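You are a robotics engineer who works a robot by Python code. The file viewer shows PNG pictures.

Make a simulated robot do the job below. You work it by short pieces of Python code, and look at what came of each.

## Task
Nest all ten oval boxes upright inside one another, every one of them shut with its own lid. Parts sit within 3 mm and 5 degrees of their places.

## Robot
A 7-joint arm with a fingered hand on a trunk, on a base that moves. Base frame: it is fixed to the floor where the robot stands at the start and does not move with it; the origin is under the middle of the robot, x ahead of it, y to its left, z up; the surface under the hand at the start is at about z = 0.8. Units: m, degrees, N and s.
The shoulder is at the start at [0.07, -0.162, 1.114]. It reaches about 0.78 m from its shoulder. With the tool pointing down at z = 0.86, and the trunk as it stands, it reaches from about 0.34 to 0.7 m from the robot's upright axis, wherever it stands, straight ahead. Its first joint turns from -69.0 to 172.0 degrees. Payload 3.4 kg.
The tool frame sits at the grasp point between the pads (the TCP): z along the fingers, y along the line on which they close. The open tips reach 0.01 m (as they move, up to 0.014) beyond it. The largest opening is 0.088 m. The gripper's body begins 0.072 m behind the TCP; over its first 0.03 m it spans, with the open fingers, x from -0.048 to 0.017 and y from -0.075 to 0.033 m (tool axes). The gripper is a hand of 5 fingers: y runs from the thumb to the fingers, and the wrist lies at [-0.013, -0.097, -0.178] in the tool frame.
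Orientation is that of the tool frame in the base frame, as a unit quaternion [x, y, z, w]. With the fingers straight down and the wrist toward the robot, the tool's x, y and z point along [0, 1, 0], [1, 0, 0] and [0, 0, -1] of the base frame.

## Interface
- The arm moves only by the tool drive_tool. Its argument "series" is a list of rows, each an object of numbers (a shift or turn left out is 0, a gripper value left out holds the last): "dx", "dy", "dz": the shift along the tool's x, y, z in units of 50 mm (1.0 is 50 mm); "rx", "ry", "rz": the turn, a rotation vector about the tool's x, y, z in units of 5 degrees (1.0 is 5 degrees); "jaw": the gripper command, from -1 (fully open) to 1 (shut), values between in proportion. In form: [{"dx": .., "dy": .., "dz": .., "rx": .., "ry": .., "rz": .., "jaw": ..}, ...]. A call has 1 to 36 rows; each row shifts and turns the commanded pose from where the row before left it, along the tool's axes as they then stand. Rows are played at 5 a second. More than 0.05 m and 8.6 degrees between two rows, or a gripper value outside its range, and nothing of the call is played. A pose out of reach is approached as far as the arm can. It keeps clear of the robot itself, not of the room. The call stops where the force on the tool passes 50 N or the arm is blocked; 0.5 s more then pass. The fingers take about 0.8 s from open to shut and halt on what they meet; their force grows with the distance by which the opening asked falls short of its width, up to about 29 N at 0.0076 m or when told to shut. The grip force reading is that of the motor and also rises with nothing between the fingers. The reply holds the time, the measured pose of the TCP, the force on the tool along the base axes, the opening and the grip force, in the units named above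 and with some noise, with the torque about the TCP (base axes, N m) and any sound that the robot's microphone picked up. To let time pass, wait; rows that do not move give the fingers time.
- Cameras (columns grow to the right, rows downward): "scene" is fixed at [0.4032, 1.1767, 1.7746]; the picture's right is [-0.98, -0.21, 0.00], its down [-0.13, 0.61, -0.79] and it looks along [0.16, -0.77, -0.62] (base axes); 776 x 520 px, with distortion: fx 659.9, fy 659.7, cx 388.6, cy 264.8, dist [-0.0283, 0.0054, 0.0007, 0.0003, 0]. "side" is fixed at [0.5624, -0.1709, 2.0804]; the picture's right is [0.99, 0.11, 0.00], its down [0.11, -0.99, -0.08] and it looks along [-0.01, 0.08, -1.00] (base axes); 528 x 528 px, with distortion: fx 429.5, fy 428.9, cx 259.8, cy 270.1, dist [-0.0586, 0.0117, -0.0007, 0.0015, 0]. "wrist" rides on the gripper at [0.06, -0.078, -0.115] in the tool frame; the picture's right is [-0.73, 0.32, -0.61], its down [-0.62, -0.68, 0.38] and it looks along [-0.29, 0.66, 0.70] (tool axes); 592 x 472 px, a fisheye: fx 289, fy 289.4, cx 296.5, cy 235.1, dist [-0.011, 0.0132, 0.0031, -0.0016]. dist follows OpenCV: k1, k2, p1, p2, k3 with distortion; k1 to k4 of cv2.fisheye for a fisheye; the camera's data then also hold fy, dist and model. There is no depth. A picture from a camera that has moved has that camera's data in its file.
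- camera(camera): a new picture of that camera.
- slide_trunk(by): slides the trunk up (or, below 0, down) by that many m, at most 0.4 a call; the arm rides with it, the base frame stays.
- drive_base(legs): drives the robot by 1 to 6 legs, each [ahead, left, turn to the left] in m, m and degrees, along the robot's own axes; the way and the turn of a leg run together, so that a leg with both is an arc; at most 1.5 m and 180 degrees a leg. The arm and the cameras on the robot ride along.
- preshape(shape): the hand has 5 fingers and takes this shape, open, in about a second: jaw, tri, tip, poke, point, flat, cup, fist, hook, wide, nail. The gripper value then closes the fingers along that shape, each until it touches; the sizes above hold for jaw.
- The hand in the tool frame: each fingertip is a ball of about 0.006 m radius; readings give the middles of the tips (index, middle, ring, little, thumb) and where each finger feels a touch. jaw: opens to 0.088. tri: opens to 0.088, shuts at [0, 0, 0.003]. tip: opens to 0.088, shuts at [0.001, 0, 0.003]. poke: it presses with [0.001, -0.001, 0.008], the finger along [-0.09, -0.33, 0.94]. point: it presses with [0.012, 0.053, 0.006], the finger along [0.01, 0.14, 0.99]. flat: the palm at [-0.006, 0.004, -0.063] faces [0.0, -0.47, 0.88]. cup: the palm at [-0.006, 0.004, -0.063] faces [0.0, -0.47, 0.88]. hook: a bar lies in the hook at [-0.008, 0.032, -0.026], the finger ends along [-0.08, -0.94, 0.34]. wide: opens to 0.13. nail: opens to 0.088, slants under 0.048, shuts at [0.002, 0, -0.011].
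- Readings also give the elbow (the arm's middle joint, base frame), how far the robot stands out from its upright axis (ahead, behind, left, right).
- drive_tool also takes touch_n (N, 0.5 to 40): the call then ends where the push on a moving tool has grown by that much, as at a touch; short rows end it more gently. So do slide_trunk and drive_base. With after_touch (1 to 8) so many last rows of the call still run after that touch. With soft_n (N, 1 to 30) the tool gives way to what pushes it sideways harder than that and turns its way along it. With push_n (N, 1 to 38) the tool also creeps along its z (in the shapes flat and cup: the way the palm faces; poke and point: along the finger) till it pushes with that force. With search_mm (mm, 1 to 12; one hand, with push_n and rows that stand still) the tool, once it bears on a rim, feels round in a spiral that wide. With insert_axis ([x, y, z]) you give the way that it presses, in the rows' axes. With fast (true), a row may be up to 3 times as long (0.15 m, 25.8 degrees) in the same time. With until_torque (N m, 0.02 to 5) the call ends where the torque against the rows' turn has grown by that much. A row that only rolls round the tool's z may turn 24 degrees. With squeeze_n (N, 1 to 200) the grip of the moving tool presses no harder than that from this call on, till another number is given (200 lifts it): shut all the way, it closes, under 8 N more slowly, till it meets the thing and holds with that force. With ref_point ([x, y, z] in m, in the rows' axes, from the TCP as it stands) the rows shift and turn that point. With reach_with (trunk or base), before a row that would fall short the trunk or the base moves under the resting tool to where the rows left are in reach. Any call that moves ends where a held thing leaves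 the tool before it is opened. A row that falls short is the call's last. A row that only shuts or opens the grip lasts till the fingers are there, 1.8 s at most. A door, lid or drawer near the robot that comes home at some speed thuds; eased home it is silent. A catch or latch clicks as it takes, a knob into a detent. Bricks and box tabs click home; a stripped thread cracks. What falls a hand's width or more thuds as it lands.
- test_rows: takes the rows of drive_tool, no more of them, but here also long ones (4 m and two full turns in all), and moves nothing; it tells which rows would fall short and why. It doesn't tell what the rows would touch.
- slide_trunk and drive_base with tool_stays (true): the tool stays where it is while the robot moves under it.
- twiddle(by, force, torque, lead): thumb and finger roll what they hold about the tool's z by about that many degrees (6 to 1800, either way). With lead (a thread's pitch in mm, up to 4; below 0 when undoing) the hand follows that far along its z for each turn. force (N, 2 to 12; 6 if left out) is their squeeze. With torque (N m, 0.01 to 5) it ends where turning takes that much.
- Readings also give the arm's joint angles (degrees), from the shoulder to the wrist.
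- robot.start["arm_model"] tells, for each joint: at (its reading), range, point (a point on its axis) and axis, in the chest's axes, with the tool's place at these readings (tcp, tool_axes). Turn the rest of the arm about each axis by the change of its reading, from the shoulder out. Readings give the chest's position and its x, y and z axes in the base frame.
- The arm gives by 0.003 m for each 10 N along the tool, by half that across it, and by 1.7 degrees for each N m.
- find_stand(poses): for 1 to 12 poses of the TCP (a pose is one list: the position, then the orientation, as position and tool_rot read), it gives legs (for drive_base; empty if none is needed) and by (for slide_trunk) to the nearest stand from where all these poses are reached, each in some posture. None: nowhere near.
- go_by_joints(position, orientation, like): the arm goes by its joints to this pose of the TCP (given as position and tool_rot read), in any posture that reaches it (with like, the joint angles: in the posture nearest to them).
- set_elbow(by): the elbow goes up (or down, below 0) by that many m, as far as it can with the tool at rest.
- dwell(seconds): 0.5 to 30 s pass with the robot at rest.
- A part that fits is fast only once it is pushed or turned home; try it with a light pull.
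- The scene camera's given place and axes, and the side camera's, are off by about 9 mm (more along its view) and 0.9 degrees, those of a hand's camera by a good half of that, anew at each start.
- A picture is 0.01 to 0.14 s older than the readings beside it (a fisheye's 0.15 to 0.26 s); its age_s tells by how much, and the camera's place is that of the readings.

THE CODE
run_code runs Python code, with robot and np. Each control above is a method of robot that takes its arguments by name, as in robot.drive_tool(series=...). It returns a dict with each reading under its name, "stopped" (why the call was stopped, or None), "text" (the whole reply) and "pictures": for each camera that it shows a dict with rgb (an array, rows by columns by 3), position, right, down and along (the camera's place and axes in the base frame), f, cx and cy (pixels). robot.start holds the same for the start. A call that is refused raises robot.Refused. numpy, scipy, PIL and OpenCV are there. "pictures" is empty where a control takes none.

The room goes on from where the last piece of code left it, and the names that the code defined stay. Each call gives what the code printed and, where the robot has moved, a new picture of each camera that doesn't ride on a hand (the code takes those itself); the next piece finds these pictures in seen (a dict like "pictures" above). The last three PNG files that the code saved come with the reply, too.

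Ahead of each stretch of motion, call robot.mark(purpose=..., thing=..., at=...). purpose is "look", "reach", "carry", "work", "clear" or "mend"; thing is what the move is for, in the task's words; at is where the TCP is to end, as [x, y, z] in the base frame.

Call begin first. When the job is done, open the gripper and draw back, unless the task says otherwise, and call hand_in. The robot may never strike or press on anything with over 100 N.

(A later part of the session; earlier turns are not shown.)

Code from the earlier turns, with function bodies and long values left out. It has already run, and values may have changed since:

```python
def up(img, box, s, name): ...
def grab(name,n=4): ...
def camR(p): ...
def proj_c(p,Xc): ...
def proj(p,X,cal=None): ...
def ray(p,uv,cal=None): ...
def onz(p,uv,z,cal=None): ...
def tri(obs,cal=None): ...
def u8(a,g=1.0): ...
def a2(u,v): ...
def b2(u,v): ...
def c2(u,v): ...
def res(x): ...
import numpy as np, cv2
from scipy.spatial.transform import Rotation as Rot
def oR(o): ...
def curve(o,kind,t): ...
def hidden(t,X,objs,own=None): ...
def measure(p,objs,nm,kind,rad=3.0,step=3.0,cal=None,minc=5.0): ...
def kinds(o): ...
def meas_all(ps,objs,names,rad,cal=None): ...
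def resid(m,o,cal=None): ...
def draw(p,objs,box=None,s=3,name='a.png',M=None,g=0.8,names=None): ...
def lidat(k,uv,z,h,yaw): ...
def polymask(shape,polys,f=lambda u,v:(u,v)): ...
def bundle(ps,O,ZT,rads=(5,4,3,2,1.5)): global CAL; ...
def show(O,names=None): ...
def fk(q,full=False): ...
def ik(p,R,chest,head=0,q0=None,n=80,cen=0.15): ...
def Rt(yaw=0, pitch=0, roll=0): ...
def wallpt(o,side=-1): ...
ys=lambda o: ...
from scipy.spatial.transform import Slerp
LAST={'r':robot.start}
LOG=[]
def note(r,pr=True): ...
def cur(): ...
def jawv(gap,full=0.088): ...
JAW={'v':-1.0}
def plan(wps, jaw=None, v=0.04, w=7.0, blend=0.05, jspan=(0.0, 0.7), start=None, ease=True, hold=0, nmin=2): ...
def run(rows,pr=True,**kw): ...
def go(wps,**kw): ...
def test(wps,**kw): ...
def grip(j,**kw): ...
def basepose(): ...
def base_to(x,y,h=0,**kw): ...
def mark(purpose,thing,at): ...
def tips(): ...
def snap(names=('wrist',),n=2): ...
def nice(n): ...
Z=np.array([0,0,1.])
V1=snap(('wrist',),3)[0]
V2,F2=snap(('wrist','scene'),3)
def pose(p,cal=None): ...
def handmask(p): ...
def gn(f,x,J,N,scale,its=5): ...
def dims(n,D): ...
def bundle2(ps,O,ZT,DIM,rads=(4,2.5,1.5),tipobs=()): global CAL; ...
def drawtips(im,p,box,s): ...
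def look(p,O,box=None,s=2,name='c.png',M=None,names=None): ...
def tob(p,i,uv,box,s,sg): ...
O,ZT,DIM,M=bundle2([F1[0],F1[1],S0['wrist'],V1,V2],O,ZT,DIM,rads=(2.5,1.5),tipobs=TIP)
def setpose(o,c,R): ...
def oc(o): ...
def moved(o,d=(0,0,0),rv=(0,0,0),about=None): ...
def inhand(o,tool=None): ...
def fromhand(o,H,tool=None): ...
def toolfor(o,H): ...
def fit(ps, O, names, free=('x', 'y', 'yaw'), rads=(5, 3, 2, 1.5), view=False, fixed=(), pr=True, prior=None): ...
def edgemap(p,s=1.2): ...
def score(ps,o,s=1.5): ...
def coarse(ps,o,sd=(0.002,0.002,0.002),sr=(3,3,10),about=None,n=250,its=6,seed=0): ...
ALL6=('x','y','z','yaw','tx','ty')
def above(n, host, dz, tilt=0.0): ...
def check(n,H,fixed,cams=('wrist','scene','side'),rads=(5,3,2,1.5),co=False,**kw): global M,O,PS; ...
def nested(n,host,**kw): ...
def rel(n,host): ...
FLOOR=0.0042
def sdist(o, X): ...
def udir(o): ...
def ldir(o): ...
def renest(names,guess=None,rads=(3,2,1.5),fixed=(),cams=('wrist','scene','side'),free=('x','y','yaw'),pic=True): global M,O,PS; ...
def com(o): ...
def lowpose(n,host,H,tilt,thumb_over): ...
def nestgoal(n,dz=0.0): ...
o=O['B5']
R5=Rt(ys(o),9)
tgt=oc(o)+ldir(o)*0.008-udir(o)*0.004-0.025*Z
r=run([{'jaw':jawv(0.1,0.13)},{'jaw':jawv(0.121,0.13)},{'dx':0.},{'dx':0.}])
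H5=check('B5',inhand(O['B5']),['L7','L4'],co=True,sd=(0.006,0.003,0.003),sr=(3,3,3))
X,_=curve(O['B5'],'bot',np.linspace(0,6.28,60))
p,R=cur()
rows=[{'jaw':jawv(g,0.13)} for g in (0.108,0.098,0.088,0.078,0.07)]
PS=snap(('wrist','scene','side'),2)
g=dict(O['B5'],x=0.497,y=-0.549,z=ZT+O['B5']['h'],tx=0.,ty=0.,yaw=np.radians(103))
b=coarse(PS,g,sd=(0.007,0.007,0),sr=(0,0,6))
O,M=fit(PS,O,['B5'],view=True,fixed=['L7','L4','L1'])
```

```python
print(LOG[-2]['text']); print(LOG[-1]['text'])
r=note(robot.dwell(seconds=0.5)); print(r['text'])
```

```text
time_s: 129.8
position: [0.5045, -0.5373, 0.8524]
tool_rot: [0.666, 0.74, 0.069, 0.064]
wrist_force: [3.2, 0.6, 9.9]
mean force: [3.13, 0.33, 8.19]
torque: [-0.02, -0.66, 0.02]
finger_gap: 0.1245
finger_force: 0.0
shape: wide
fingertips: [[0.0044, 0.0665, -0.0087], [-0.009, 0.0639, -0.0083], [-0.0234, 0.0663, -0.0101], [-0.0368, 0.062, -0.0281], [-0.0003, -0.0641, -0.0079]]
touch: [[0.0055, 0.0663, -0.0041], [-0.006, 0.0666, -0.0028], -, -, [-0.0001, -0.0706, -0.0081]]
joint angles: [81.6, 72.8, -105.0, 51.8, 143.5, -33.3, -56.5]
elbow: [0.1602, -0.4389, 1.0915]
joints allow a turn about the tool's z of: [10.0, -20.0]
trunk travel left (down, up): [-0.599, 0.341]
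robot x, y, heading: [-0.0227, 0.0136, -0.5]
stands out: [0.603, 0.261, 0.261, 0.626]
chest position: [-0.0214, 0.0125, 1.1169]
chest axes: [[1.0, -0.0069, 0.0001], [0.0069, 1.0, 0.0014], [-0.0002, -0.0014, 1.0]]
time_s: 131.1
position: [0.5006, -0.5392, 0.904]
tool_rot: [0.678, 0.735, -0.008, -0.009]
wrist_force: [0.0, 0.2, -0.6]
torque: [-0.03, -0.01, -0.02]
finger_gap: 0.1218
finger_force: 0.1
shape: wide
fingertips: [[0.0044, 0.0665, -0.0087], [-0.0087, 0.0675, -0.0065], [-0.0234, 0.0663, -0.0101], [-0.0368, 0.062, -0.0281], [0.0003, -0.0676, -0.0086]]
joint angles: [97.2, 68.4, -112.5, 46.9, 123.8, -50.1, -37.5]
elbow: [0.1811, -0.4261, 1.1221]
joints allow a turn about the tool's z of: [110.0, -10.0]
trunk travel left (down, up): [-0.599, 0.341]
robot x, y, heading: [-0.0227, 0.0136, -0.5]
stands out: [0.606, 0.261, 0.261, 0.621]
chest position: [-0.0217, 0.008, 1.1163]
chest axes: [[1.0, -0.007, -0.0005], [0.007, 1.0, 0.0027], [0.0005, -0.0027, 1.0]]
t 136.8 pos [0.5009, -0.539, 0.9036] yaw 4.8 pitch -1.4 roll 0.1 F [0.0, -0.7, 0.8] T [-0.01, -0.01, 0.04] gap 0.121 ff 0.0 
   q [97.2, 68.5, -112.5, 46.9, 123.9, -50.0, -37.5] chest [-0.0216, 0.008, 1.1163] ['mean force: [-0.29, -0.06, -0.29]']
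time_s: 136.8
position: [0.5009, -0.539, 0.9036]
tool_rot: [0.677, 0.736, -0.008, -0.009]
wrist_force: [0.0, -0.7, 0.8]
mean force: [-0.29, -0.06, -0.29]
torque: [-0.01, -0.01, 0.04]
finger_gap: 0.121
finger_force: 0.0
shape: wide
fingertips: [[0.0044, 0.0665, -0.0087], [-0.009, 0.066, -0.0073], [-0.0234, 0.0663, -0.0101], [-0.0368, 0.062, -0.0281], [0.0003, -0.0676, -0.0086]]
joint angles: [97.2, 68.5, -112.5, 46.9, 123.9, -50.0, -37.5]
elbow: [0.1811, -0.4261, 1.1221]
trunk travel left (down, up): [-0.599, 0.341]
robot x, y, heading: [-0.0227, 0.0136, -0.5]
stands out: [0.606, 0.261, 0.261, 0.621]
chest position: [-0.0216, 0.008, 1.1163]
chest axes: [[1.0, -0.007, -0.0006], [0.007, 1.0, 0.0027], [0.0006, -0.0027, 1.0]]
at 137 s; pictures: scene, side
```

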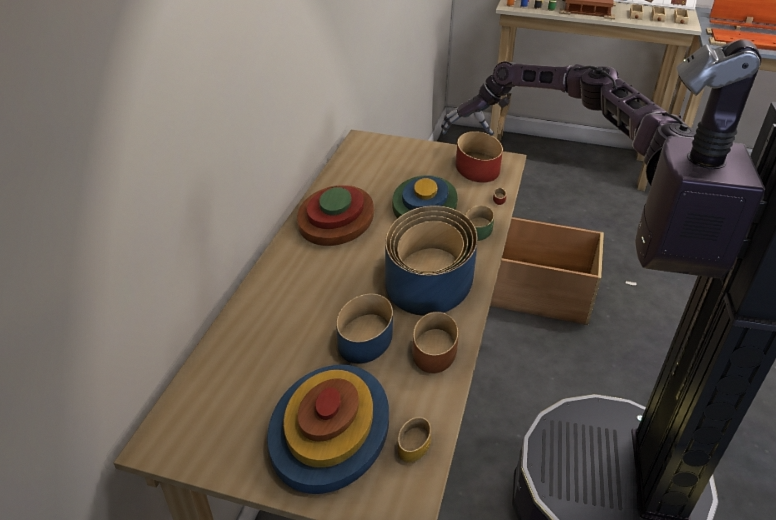

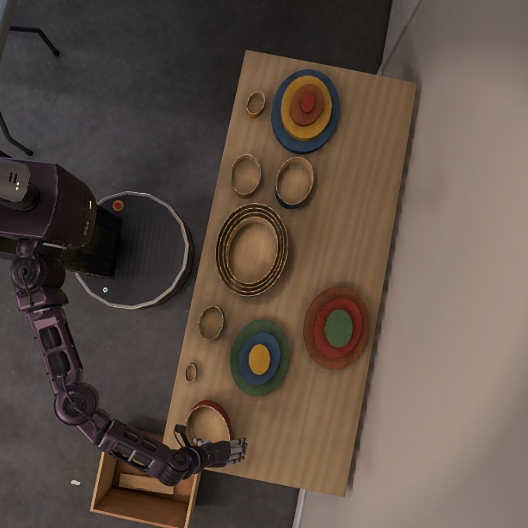

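```python
o=O['B5']; R5=Rt(ys(o),0); tgt=oc(o)-ldir(o)*0.008+udir(o)*0.0005-0.016*Z
mark('mend',nice('B5'),tgt); JAW['v']=jawv(0.121,0.13)
wp=[(tgt+0.024*Z,R5)]; test(wp+[(tgt,R5)])
r=go(wp,jaw=-1.0,jspan=(0,0.2),v=0.02,hold=2); print(r['fingertips'])
PS=snap(('wrist','scene','side'),2); handmask(PS[0]); O,M=fit(PS,O,['B5'],view=True,fixed=['L7','L4','L1'])
T_=tips(); print('clearance',(sdist(O['B5'],T_)[0]-0.006)*1000,'over rim',(T_[:,2]-o['z'])*1000)
look(PS[0],O,None,2,'c.png',M,names=['B5']);
```

```text
every row is in reach
fingertips at the last pose, as now bent (base frame): [[0.529, -0.526, 0.863], [0.533, -0.539, 0.862], [0.539, -0.552, 0.865], [0.539, -0.567, 0.883], [0.405, -0.574, 0.864]]
t 139.2 pos [0.4695, -0.5513, 0.8793] yaw 19.1 pitch 0.1 roll 0.2 F [-0.4, 0.0, 0.0] T [0.0, -0.01, 0.0] gap 0.1297 ff 0.0 
   q [87.2, 69.6, -104.1, 38.3, 136.4, -58.8, -64.6] chest [-0.0216, 0.008, 1.1163] ['mean force: [-0.02, -0.06, 0.21]', "joints allow a turn about the tool's z of: [140.0, 0.0]"]
[[0.0044, 0.0701, -0.0119], [-0.009, 0.0709, -0.0107], [-0.0222, 0.0715, -0.0137], [-0.0392, 0.0653, -0.0333], [0.0005, -0.0706, -0.0122]]
wr/B5/rim:94(0.12) wr/B5/bot:37(0.16) sc/B5/rim:37(0.10) sc/B5/bot:19(0.10) si/B5/rim:48(0.18) si/B5/bot:14(0.18)
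B5 x 0.4643 y -0.5446 z 0.8714 yaw 108.7  len 170.4 wid 126.0 h 71.6 tilt 0.0 0.0
view [array([-0.1,  0.2, -1.2,  4.5,  1.1, -1.1])]
clearance [ 3.84334506  5.79032319  8.87781445  8.30520043 -0.81760745] over rim [19.95656643 18.70536069 21.65448275 41.17416735 19.94588416]
at 139 s; pictures: scene, side, c.png
```

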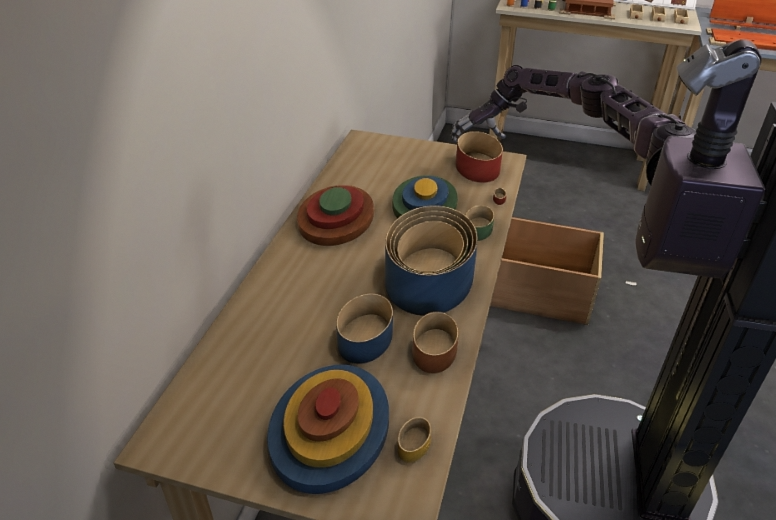

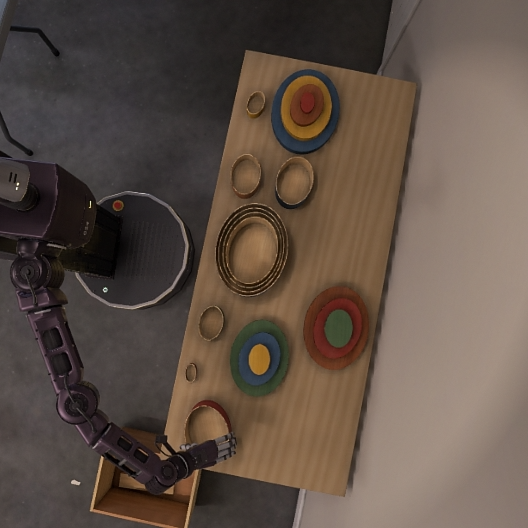

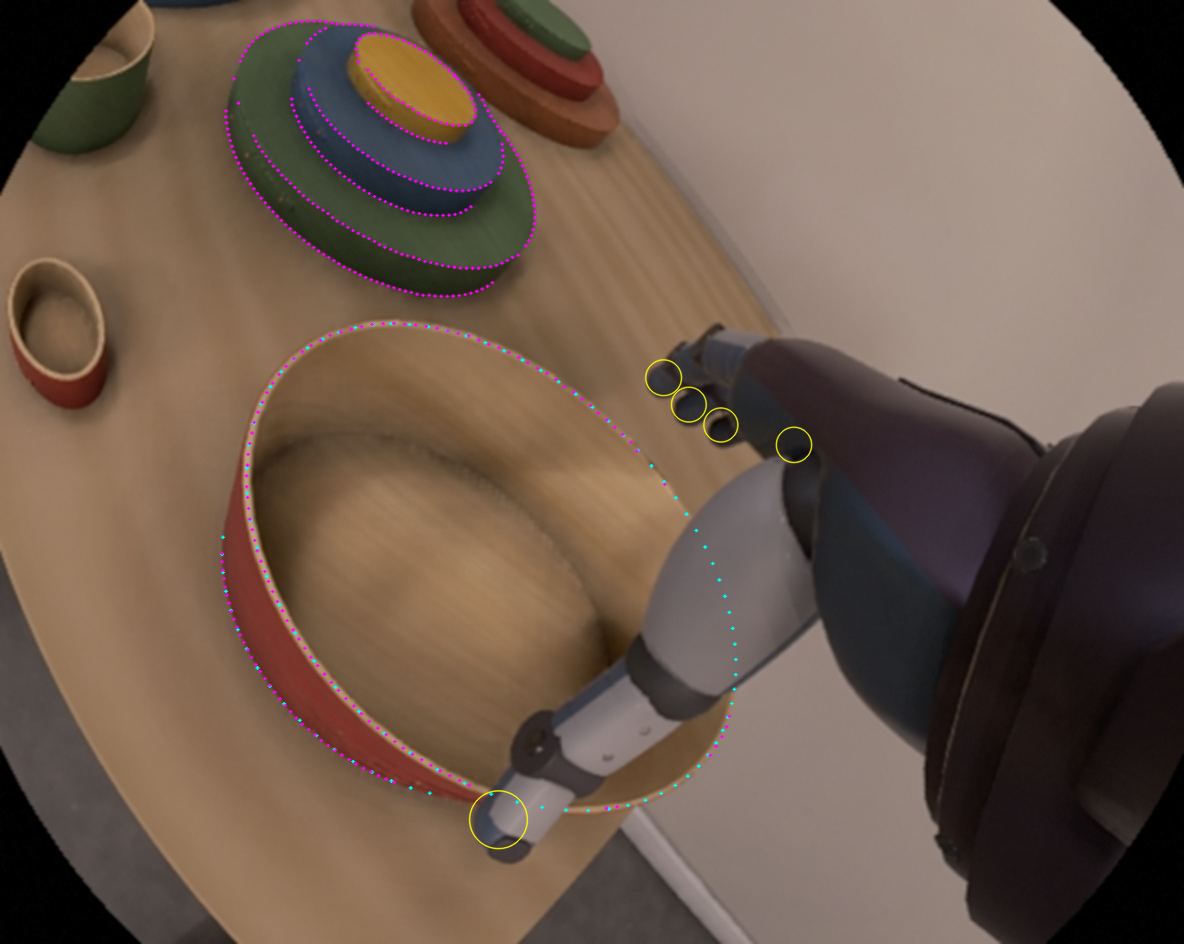

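```python
def toolpt(p,uv,x):
    P,R=p['tool']; t,v=ray(dict(p,d=None),uv); t=R.T@(t-P); v=v@R; return (t+v*((x-t[0])/v[:,0])[:,None]).round(4)
print('thumb IP, MP at 130:',toolpt(PS[0],[c2(537,748),c2(650,672)],0.007))
print('thumb IP at 88:',toolpt(V1,[c2(526,690)],0.007),' at 26:',toolpt(V2,[c2(558,615)],0.007))
o=O['B5']; g5=wallpt(o); R5=Rt(ys(o)+8,11); tgt=g5-0.007*Z; p,R=cur()
mark('mend',nice('B5'),tgt)
wp=[(p+0.02*Z-udir(o)*0.02,R),(g5+0.03*Z,R5)]; test(wp+[(tgt,R5)])
rows=plan(wp,jaw=jawv(0.026,0.13),jspan=(0.0,0.6),v=0.015,blend=0.015)+plan([(tgt,R5)],start=wp[-1],v=0.015)
r=run(rows); print(r['fingertips'])
```

```text
thumb IP, MP at 130: [[ 0.007  -0.0576 -0.0271]
 [ 0.007  -0.0451 -0.0509]]
thumb IP at 88: [[ 0.007  -0.0421 -0.0124]]  at 26: [[ 0.007  -0.024  -0.0124]]
every row is in reach
fingertips at the last pose, as now bent (base frame): [[0.462, -0.531, 0.889], [0.469, -0.543, 0.888], [0.475, -0.556, 0.891], [0.474, -0.574, 0.909], [0.34, -0.598, 0.864]]
t 141.7 pos [0.405, -0.5658, 0.8645] yaw 26.5 pitch 10.8 roll -0.2 F [0.1, 0.7, -0.7] T [0.02, -0.02, 0.0] gap 0.026 ff 0.1 
   q [76.4, 81.5, -99.4, 45.3, 155.7, -60.1, -87.1] chest [-0.0219, 0.0078, 1.1163] ["joints allow a turn about the tool's z of: [30.0, -10.0]"]
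[[0.0055, 0.018, 0.0032], [-0.0092, 0.0186, 0.003], [-0.0232, 0.02, -0.0002], [-0.0349, 0.0216, -0.0096], [0.0005, -0.0182, 0.0016]]
at 142 s; pictures: scene, side
```

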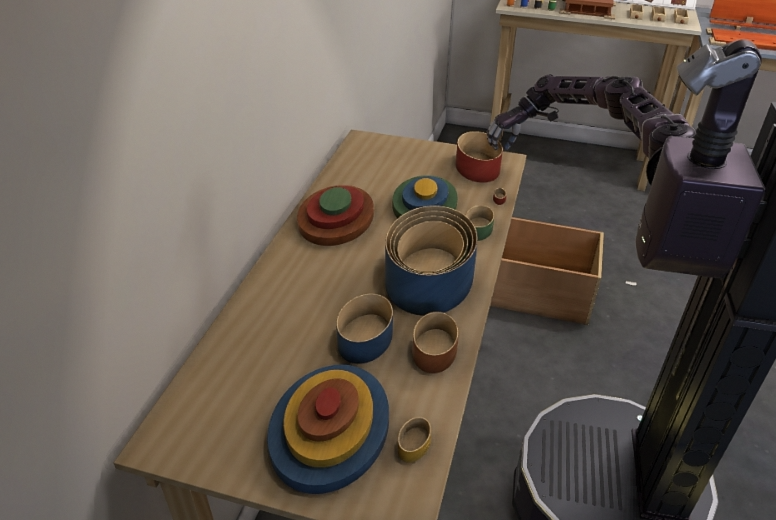

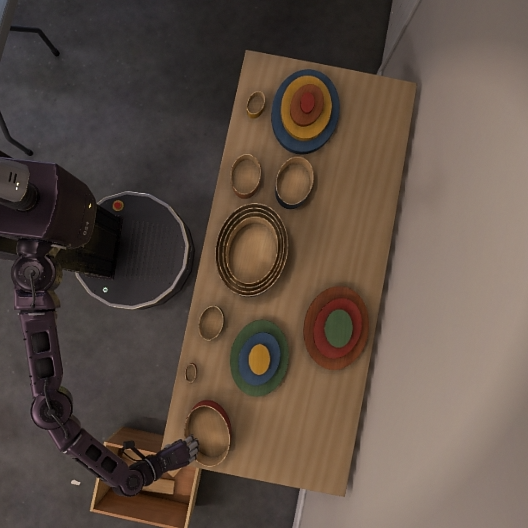

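```python
r=grip(1.0); print(r['fingertips']); H5=inhand(O['B5'])
p,R=cur(); mark('carry',nice('B5'),p+0.04*Z)
go([(p+0.04*Z,R)],v=0.015,hold=1)
H5=check('B5',H5,['L7','L4','B0'],co=True,sr=(6,6,9),n=350); print(H5[0])
look(PS[0],O,None,2,'c.png',M,names=['B5']);
```

```text
t 143.2 pos [0.405, -0.5658, 0.8649] yaw 26.6 pitch 10.7 roll -0.3 F [1.0, -0.2, 1.1] T [-0.06, -0.03, -0.01] gap 0.0 ff 29.2 
   q [76.6, 81.5, -99.4, 45.3, 155.4, -60.1, -87.0] chest [-0.022, 0.0079, 1.1163] ['mean force: [0.11, 0.32, 0.43]', 'touch: [[0.0061, 0.0035, 0.0024], [-0.0087, -0.0005, 0.0024], [-0.0236, -0.0018, -0.001], [-0.0363, -0.0004, -0.0082], [0.0006, -0.0019, 0.0026]]', "joints allow a turn about the tool's z of: [30.0, -10.0]"]
[[0.0049, 0.0062, 0.0024], [-0.0088, 0.0022, 0.003], [-0.0234, 0.0035, 0.0], [-0.036, 0.0033, -0.0102], [0.0008, -0.006, 0.0017]]
t 144.7 pos [0.4045, -0.5646, 0.9059] yaw 26.5 pitch 10.6 roll -0.1 F [0.6, 0.3, -0.8] T [0.0, 0.02, -0.03] gap 0.0 ff 29.0 
   q [83.3, 84.1, -96.3, 48.8, 145.4, -63.2, -79.1] chest [-0.0219, 0.0077, 1.1163] ['touch: [[0.0055, 0.007, 0.0038], [-0.01, -0.0011, 0.0016], [-0.022, -0.0044, -0.0032], -, [0.0014, -0.0004, 0.0022]]', "joints allow a turn about the tool's z of: [40.0, -10.0]"]
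Traceback (most recent call last):
  File "code48", line 5, in <module>
    H5=check('B5',H5,['L7','L4','B0'],co=True,sr=(6,6,9),n=350); print(H5[0])
TypeError: check() got multiple values for argument 'n'
at 145 s; pictures: scene, side
```

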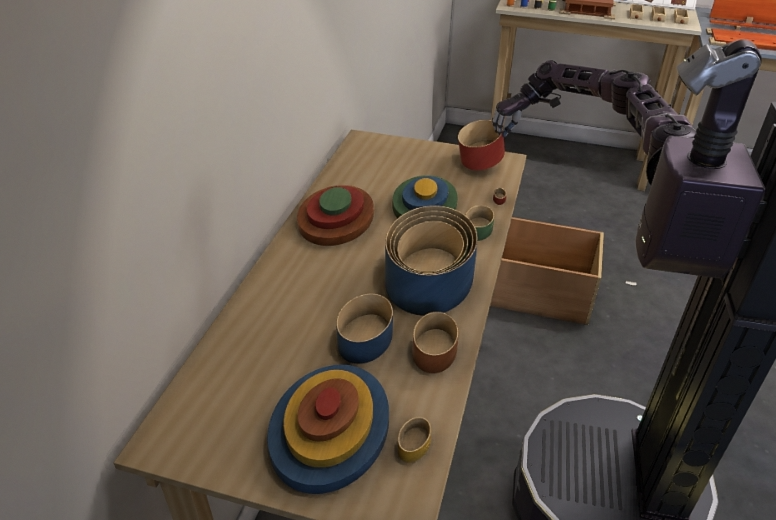

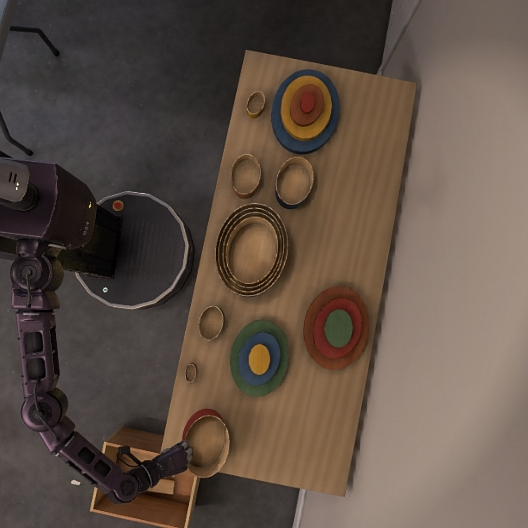

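```python
O['B5']=moved(fromhand(O['B5'],H5),rv=(0,0,np.radians(-12)),about=cur()[0]); H5=inhand(O['B5'])
H5=check('B5',H5,['L7','L4','B0'],co=True,sr=(6,6,8)); print(H5[0])
look(PS[0],O,None,2,'c.png',M,names=['B5']);
```

```text
wr/B5/rim:60(0.12) wr/B5/bot:67(0.10) sc/B5/rim:34(0.12) sc/B5/bot:17(0.15) si/B5/rim:51(0.11) si/B5/bot:15(0.12)
B5 x 0.4680 y -0.5636 z 0.9007 yaw 88.4  len 170.4 wid 126.0 h 71.6 tilt -0.1 11.3
view [array([-1. , -0.1, -0.8,  3.1,  0.9,  0. ])]
[-0.02748347  0.05535039  0.01560609]
at 145 s; pictures: c.png
```

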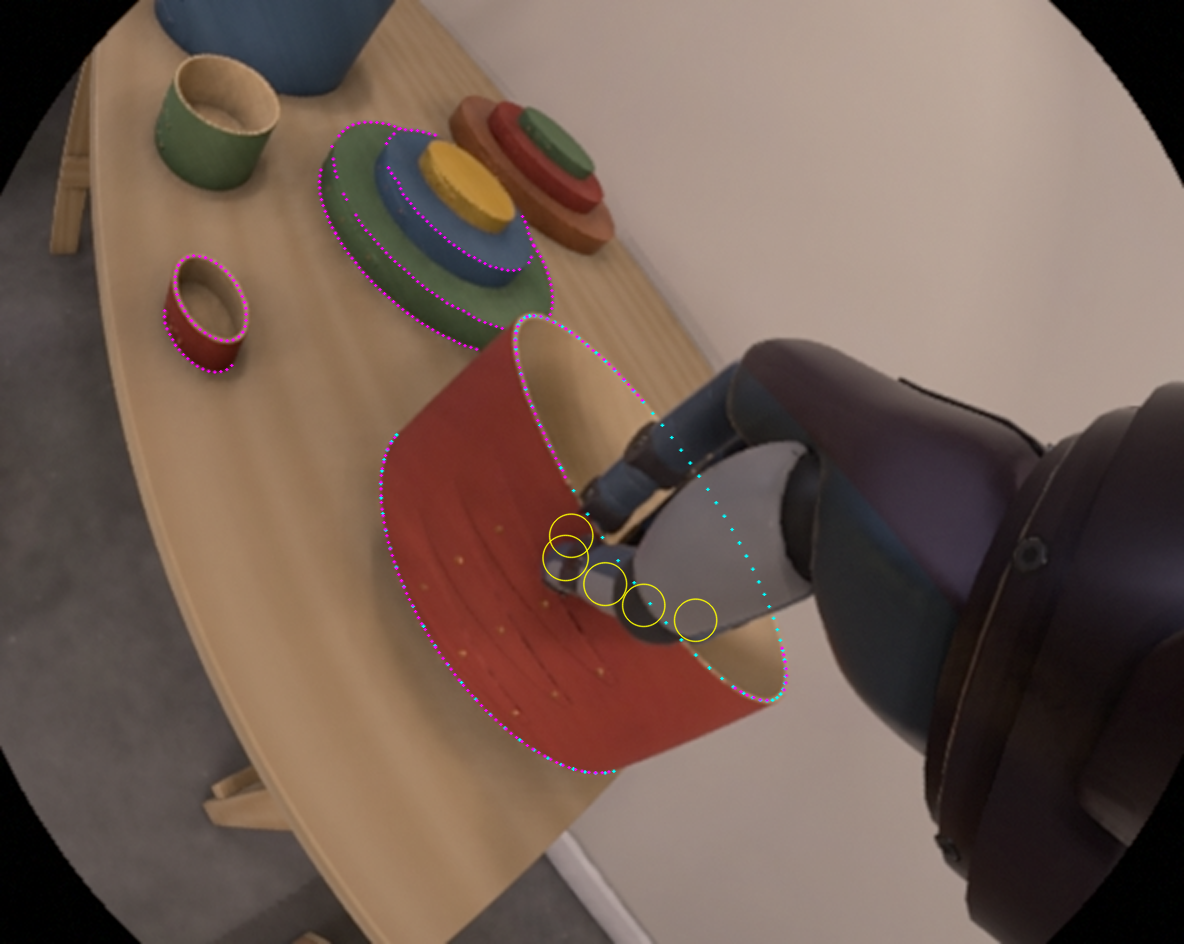

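```python
T=nestgoal('B5'); T['z']=O['B6']['z']+0.022+T['h']; pT,RT=toolfor(T,H5); p,R=cur(); bp,_=basepose(); N=np.array([-0.02,0.28])
pre=np.r_[pT[:2]+bp-N,pT[2]+0.04]
Rm=Slerp([0,1],Rot.from_matrix([R,RT]))(0.7).as_matrix()
wp=[(np.r_[p[:2]+[0.02,0.04],pre[2]-0.01],Rm),(pre,RT)]; test(wp)
mark('carry',nice('B5'),pT-0.08*Z)
go(wp,v=0.03,w=4,blend=0.06)
base_to(*N)
go([(pT,RT)],v=0.015)
H5=check('B5',H5,['B9','B8','B4','B3'],co=True,sr=(4,4,4)); rel('B5','B6'); print(H5[0])
look(PS[0],O,None,2,'c.png',M,names=['B5','B6','B7','B8','B9']);
```

```text
every row is in reach
fingertips at the last pose, as now bent (base frame): [[0.469, -0.275, 1.017], [0.469, -0.291, 1.018], [0.47, -0.303, 1.022], [0.472, -0.315, 1.031], [0.459, -0.279, 1.017]]
t 148.4 pos [0.4619, -0.2825, 1.0192] yaw 23.9 pitch 20.9 roll -5.3 F [-0.1, 0.1, -0.7] T [0.0, 0.06, -0.03] gap 0.0 ff 28.9 
   q [85.4, 87.2, -77.6, 121.0, 74.6, -41.1, 16.5] chest [-0.0219, 0.0084, 1.1163] ['touch: [[0.0051, 0.0056, 0.0016], [-0.0103, 0.0011, 0.0027], [-0.0225, -0.0032, -0.0012], [-0.0357, -0.002, -0.0074], [0.0011, 0.0002, 0.0022]]', "joints allow a turn about the tool's z of: [50.0, -80.0]"]
t 150.4 pos [0.4661, -0.0113, 1.0182] yaw 24.0 pitch 21.1 roll -5.4 F [-0.1, -0.6, -0.5] T [0.01, 0.05, 0.01] gap 0.0 ff 29.0 
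   q [85.3, 87.4, -77.6, 120.8, 74.8, -41.0, 16.3] chest [-0.0191, 0.2806, 1.1157] ['touch: [[0.0058, 0.0055, 0.0022], [-0.0093, -0.0002, 0.0016], [-0.0224, -0.0024, -0.0012], [-0.0365, -0.0016, -0.0063], [0.0016, -0.0014, 0.0021]]']
t 151.5 pos [0.4659, -0.0049, 0.9817] yaw 23.6 pitch 20.8 roll -5.2 F [-0.4, -0.1, -0.9] T [-0.02, 0.05, 0.03] gap 0.0 ff 29.1 
   q [80.4, 87.5, -80.6, 121.9, 66.1, -35.2, 21.9] chest [-0.0188, 0.283, 1.1167] ['touch: [[0.006, 0.0054, 0.0011], [-0.0093, 0.0002, 0.0014], [-0.0235, -0.003, -0.001], [-0.0357, -0.0019, -0.0053], [0.0008, -0.0013, 0.002]]', "joints allow a turn about the tool's z of: [60.0, -130.0]"]
wr/B5/rim:54(0.11) wr/B5/bot:66(0.07) sc/B5/rim:48(0.63) sc/B5/bot:25(0.83) si/B5/rim:51(0.23)
B5 x 0.5297 y -0.0039 z 0.9913 yaw 88.8  len 170.4 wid 126.0 h 71.6 tilt 0.8 -0.5
view [array([ 2.5, -0.6, -0.4, -0.1,  0.3, -1.1])]
B5 in B6: along long 8.9 mm, toward far side -0.4 mm, dz 97.2, yaw 5.4, tilt 0.8 -0.5
[-0.023462    0.05843103  0.01416486]
at 152 s; pictures: scene, side, c.png
```

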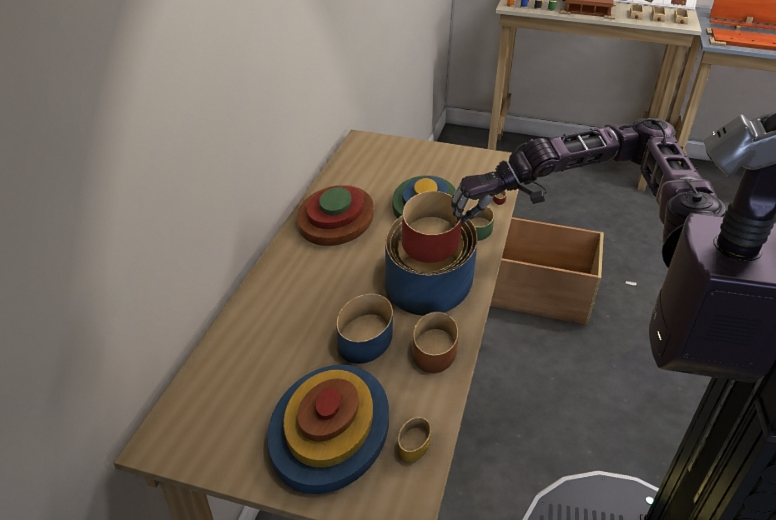

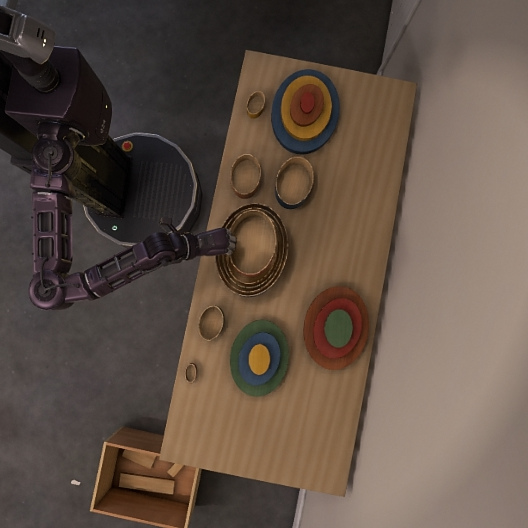

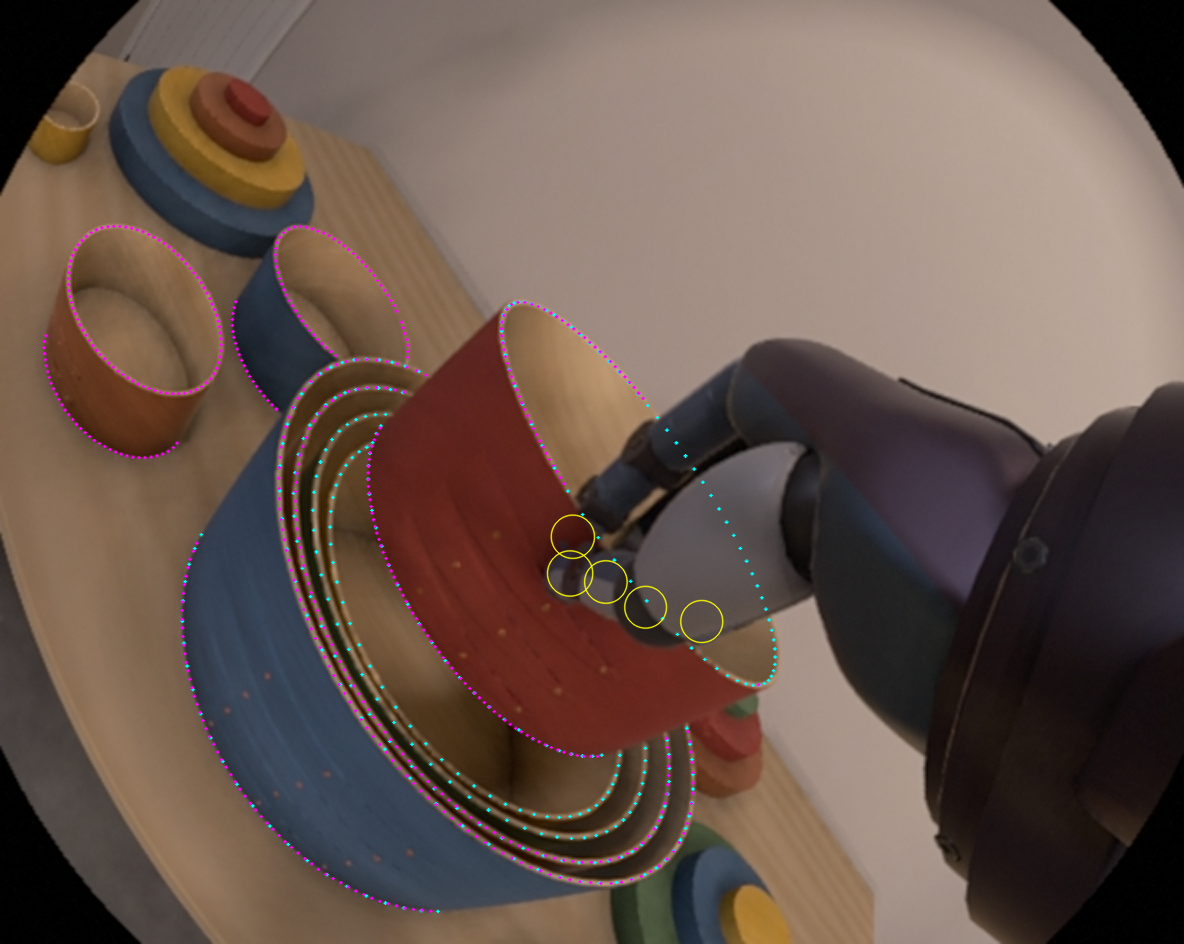

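```python
def lowpose(n,H,tilt,thumb_over):
    o=nestgoal(n); h=O['B%d'%(int(n[1])+1)]
    o=moved(o,rv=ldir(h)*np.radians(tilt),about=com(o))
    p,R=toolfor(o,H); th=p+R@np.array(LAST['r']['fingertips'][4]); return moved(o,(h['z']+thumb_over-th[2])*Z)
T=lowpose('B5',H5,4.0,0.0135); pT,RT=toolfor(T,H5)
T1=nestgoal('B5'); T1['z']=O['B6']['z']+0.004+T1['h']; p1,R1=toolfor(T1,H5)
go([(p1,R1),(pT,RT)],v=0.011,w=3,blend=0.008,hold=1)
O['B5']['use']=('rim',)
H5=check('B5',H5,['B9','B8','B4','B3'],co=True,sr=(2,2,2)); rel('B5','B6'); print('com off',(com(O['B5'])-oc(nestgoal('B5')))*1000,'thumb',tips()[4][2]-O['B6']['z'])
look(PS[0],O,(150,120,450,400),4,'c.png',M,names=['B5','B6','B7','B8','B9']);
```

```text
t 153.7 pos [0.467, -0.0102, 0.9099] yaw 18.8 pitch 16.3 roll -4.0 F [0.6, 0.3, -0.4] T [0.02, 0.06, 0.01] gap 0.0 ff 28.8 
   q [72.6, 84.2, -84.6, 119.7, 50.3, -33.4, 35.7] chest [-0.0188, 0.283, 1.1167] ['touch: [[0.0056, 0.0045, 0.003], [-0.0056, 0.0004, 0.0026], [-0.0222, -0.0027, -0.0006], -, [0.0002, -0.001, 0.0019]]', "joints allow a turn about the tool's z of: [50.0, 0.0]"]
wr/B5/rim:59(0.10) sc/B5/rim:47(0.15) si/B5/rim:47(0.18)
B5 x 0.5308 y -0.0113 z 0.9126 yaw 88.4  len 170.4 wid 126.0 h 71.6 tilt 0.5 3.8
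view [array([-1.9, -0.4, -1. ,  0.5,  1. , -2.8])]
B5 in B6: along long 1.7 mm, toward far side 1.5 mm, dz 18.5, yaw 5.0, tilt 0.5 3.8
com off [ -1.32750267   2.04430946 -24.43106993] thumb 0.012861028802474972
at 154 s; pictures: scene, side, c.png
```

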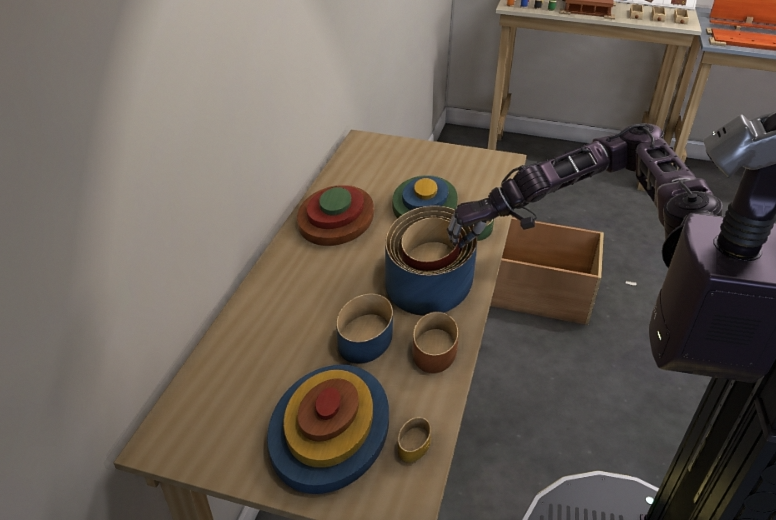

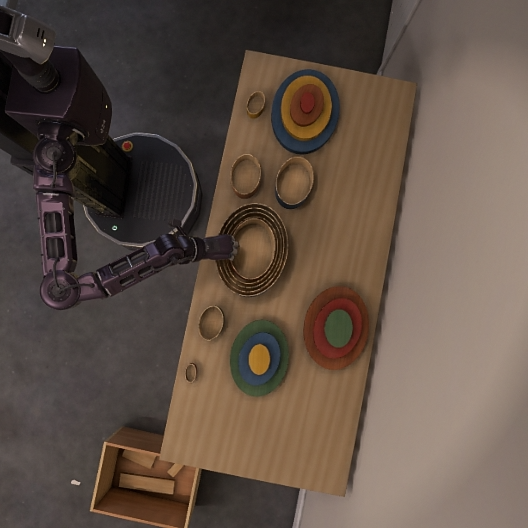

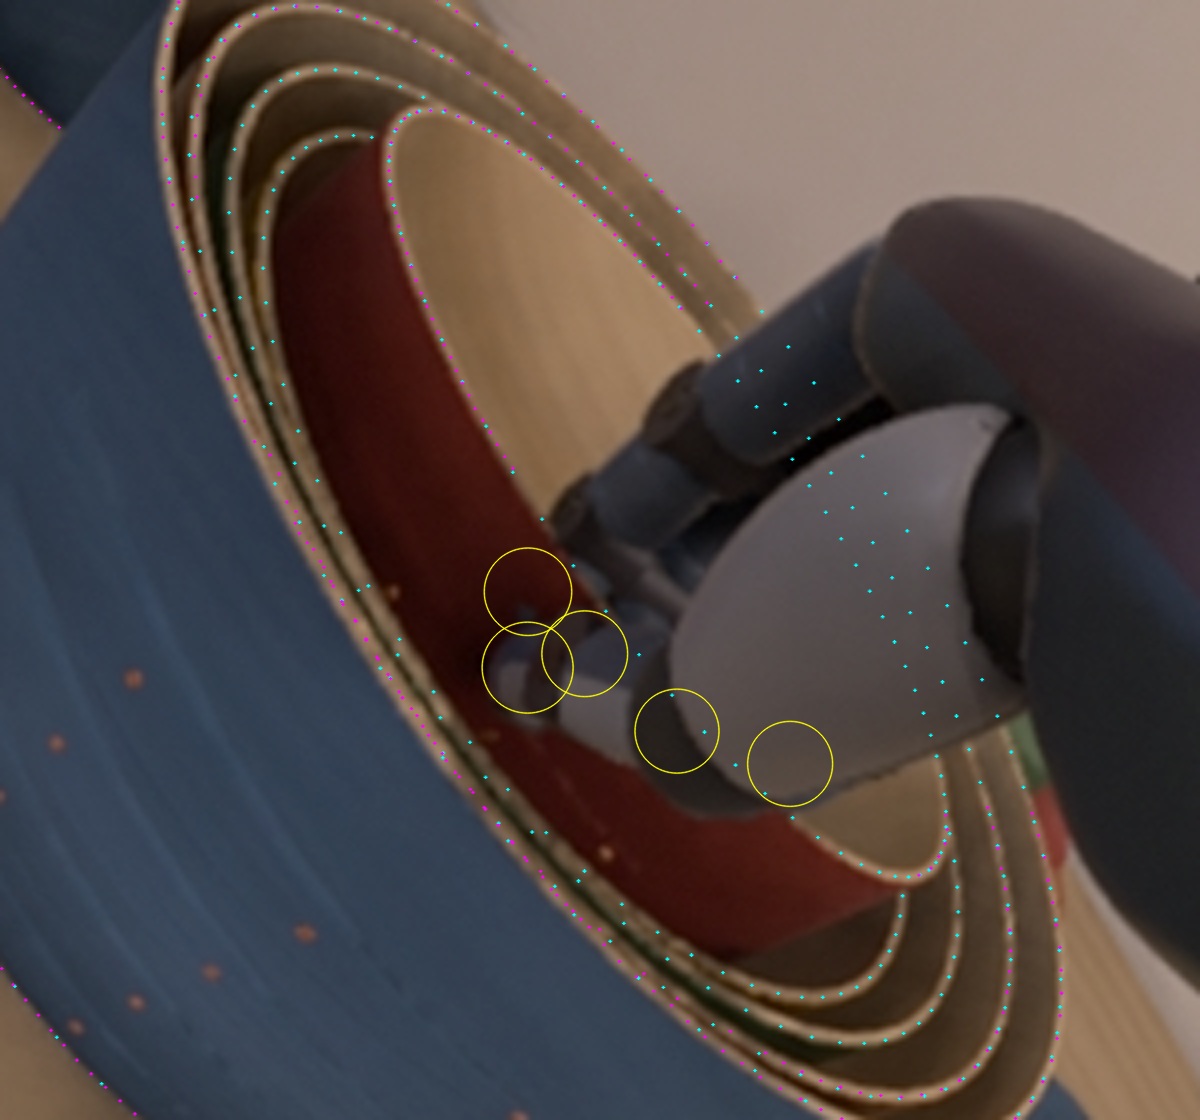

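```python
def correct(n,H,bias=(0,0,0),level=False):
    o=O[n]; G=nestgoal(n); c=com(o); dy=(G['yaw']-o['yaw']+np.pi/2)%np.pi-np.pi/2
    T=moved(o,d=(oc(G)-c)*[1,1,0]+bias,rv=(0,0,dy),about=c); return toolfor(T,H)
pT,RT=correct('B5',H5,bias=(0.001,0,0))
go([(pT,RT)],v=0.004,w=2)
mark('clear',nice('B5'),pT)
grip(jawv(0.008,0.13))
def settle(n,sd=0.002):
    global PS,O,M
    PS=snap(('wrist','scene','side'),2); handmask(PS[0]); O[n]=dict(nestgoal(n),use=('rim',))
    ins=[m for m in O if m[0]=='B' and int(m[1])>int(n[1])]
    O,M=fit(PS,O,[n],view=True,fixed=ins,rads=(3,2.5,2),pr=False)
    O,M=fit(PS,O,[n]+ins,view=True,rads=(2,1.5,1.2),pr=False)
    print(' '.join('%s/%s:%d(%.2f)'%(m[0]['name'][:2],m[1],len(m[3]),np.median(np.abs(resid(m,O[m[1]])/m[3][:,5]))) for m in M if m[2]=='rim'))
    for m in sorted([n]+ins)[:-1]: rel(m,'B%d'%(int(m[1])+1))
    show(O,['B9']); look(PS[0],O,None,2,'c.png',M,names=[n]+ins)
settle('B5')
```

```text
t 154.9 pos [0.4695, -0.0084, 0.9096] yaw 14.5 pitch 15.9 roll -4.3 F [-0.5, -0.4, -0.5] T [-0.01, 0.05, -0.01] gap 0.0 ff 29.3 
   q [71.8, 82.9, -83.6, 121.4, 43.7, -38.4, 44.6] chest [-0.0188, 0.283, 1.1167] ['touch: [[0.0068, 0.0042, 0.0027], [-0.0066, 0.0005, 0.0014], [-0.0242, -0.0025, -0.001], -, [0.0012, -0.0024, 0.0034]]', "joints allow a turn about the tool's z of: [50.0, -10.0]"]
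t 156.2 pos [0.469, -0.0083, 0.9101] yaw 14.6 pitch 16.0 roll -4.2 F [-0.1, -0.9, 0.0] T [0.0, -0.03, -0.06] gap 0.0088 ff 0.0 
   q [71.9, 82.9, -83.6, 121.4, 43.7, -38.3, 44.5] chest [-0.0189, 0.2831, 1.1167] ['mean force: [0.17, 0.03, -0.6]', "joints allow a turn about the tool's z of: [50.0, -10.0]"]
wr/B5:62(0.08) wr/B6:50(0.09) wr/B7:79(0.10) wr/B8:86(0.11) wr/B9:114(0.16) sc/B5:40(0.35) sc/B6:34(0.27) sc/B7:53(0.15) sc/B8:48(0.19) sc/B9:72(0.16) si/B5:46(0.21) si/B6:51(0.10) si/B7:61(0.12) si/B8:73(0.12) si/B9:79(0.14)
B5 in B6: along long 0.7 mm, toward far side 0.8 mm, dz -6.3, yaw -3.5, tilt 0.0 0.0
B6 in B7: along long -0.7 mm, toward far side -3.8 mm, dz -6.8, yaw -0.9, tilt 0.0 0.0
B7 in B8: along long 0.6 mm, toward far side 1.5 mm, dz -6.3, yaw -0.4, tilt 0.0 0.0
B8 in B9: along long -0.1 mm, toward far side -0.6 mm, dz -6.3, yaw -0.6, tilt 0.0 0.0
B9 x 0.5284 y -0.0130 z 0.9135 yaw 85.9  len 262.2 wid 199.8 h 113.7 tilt 0.0 0.0
at 156 s; pictures: scene, side, c.png
```

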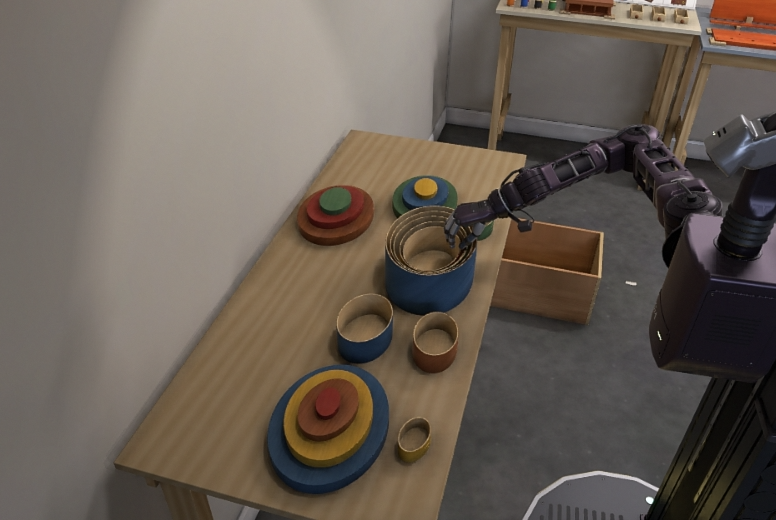

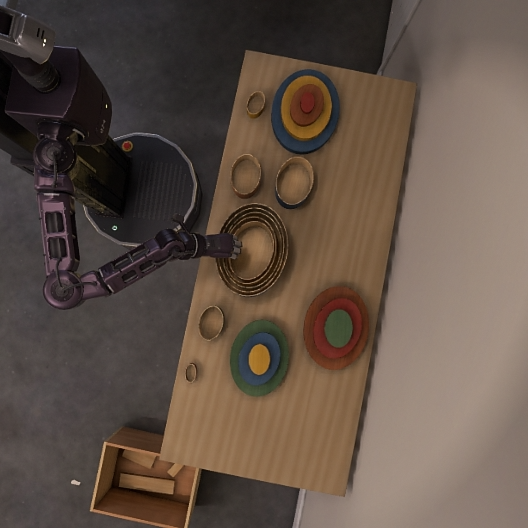

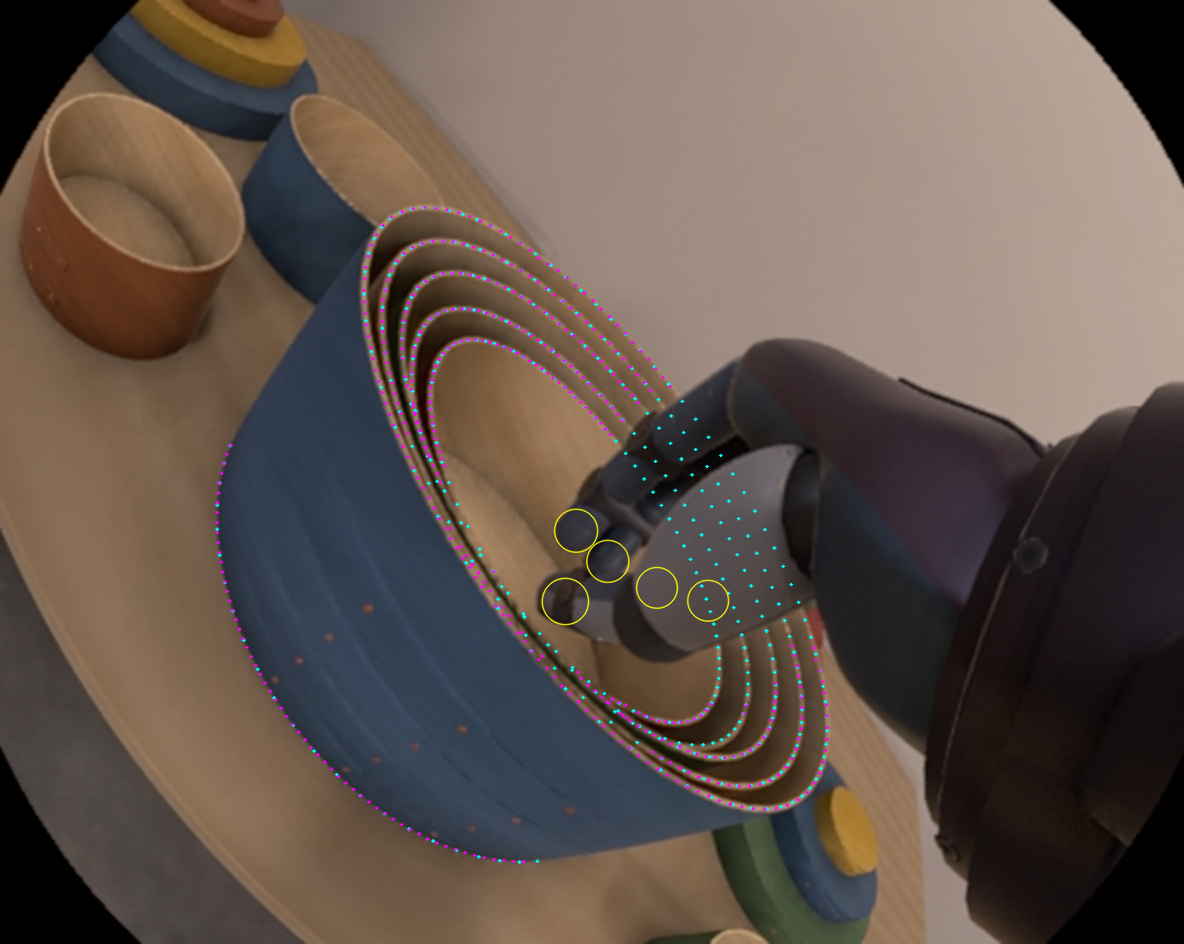

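```python
def nestgoal(n,dz=0.0):
    h=O['B%d'%(int(n[1])+1)]; b=O['B9']; o=dict(O[n]); w=0.35
    o.update(x=h['x'],y=h['y'],yaw=(1-w)*h['yaw']+w*b['yaw'],tx=0.,ty=0.,z=h['z']-h['h']+FLOOR+o['h']+dz); return o
o=O['B4']; R4=Rt(ys(o),0); tgt=oc(o)+ldir(o)*0.003-0.012*Z; p,R=cur()
mark('reach',nice('B4'),tgt)
wp=[(p+[0.008,0,0.055],R),(np.r_[tgt[:2]-[0.01,0.02],0.955],R4),(tgt+0.04*Z,R4)]; test(wp+[(tgt,R4)])
r=go(wp,jaw=-1.0,jspan=(0.3,0.6),v=[0.025,0.04,0.025],blend=[0.025,0.03],hold=1); print(r['fingertips'])
PS=snap(('wrist','scene','side'),2); handmask(PS[0]); O,M=fit(PS,O,['B4'],view=True,fixed=['L9','L6','B3'])
T_=tips(); print('clearance',(sdist(O['B4'],T_)[0]-0.006)*1000,'over rim',(T_[:,2]-o['z'])*1000,'to B3',(sdist(O['B3'],T_)[0]-0.006)*1000,'to B9',(sdist(O['B9'],T_)[0]-0.006)*1000)
look(PS[0],O,None,2,'c.png',M,names=['B4']);
```

```text
every row is in reach
fingertips at the last pose, as now bent (base frame): [[0.643, 0.216, 0.845], [0.64, 0.203, 0.846], [0.638, 0.188, 0.849], [0.636, 0.176, 0.859], [0.622, 0.216, 0.847]]
t 159.6 pos [0.6309, 0.2134, 0.8878] yaw -9.7 pitch -0.1 roll -0.1 F [0.1, -0.8, 0.6] T [0.04, -0.02, 0.03] gap 0.1295 ff 0.1 
   q [88.9, 21.4, -98.0, 72.5, 56.5, -66.0, 70.6] chest [-0.0186, 0.2833, 1.1139] ["joints allow a turn about the tool's z of: [60.0, -80.0]"]
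[[0.0051, 0.0698, -0.0117], [-0.0089, 0.0711, -0.0111], [-0.0228, 0.0723, -0.0156], [-0.0379, 0.0642, -0.03], [0.0001, -0.0702, -0.0131]]
wr/B4/rim:89(0.09) wr/B4/bot:44(0.11) sc/B4/rim:46(0.11) sc/B4/bot:24(0.11) si/B4/rim:35(0.14) si/B4/bot:9(0.11)
B4 x 0.6293 y 0.2108 z 0.8609 yaw 80.7  len 147.5 wid 107.5 h 61.1 tilt 0.0 0.0
view [array([-0.7,  0.6, -1. , -0.8,  2.6,  0.3])]
clearance [11.50981686 12.65356791 15.30942892 10.94647569  9.30132553] over rim [38.52472282 37.94444451 42.46413218 56.89763449 40.11301237] to B3 [167.12855231 166.98760374 167.51727498 159.55572084  28.37177174] to B9 [152.45645543 141.82471793 131.56956723 114.77648293 103.70351943]
at 160 s; pictures: scene, side, c.png
```

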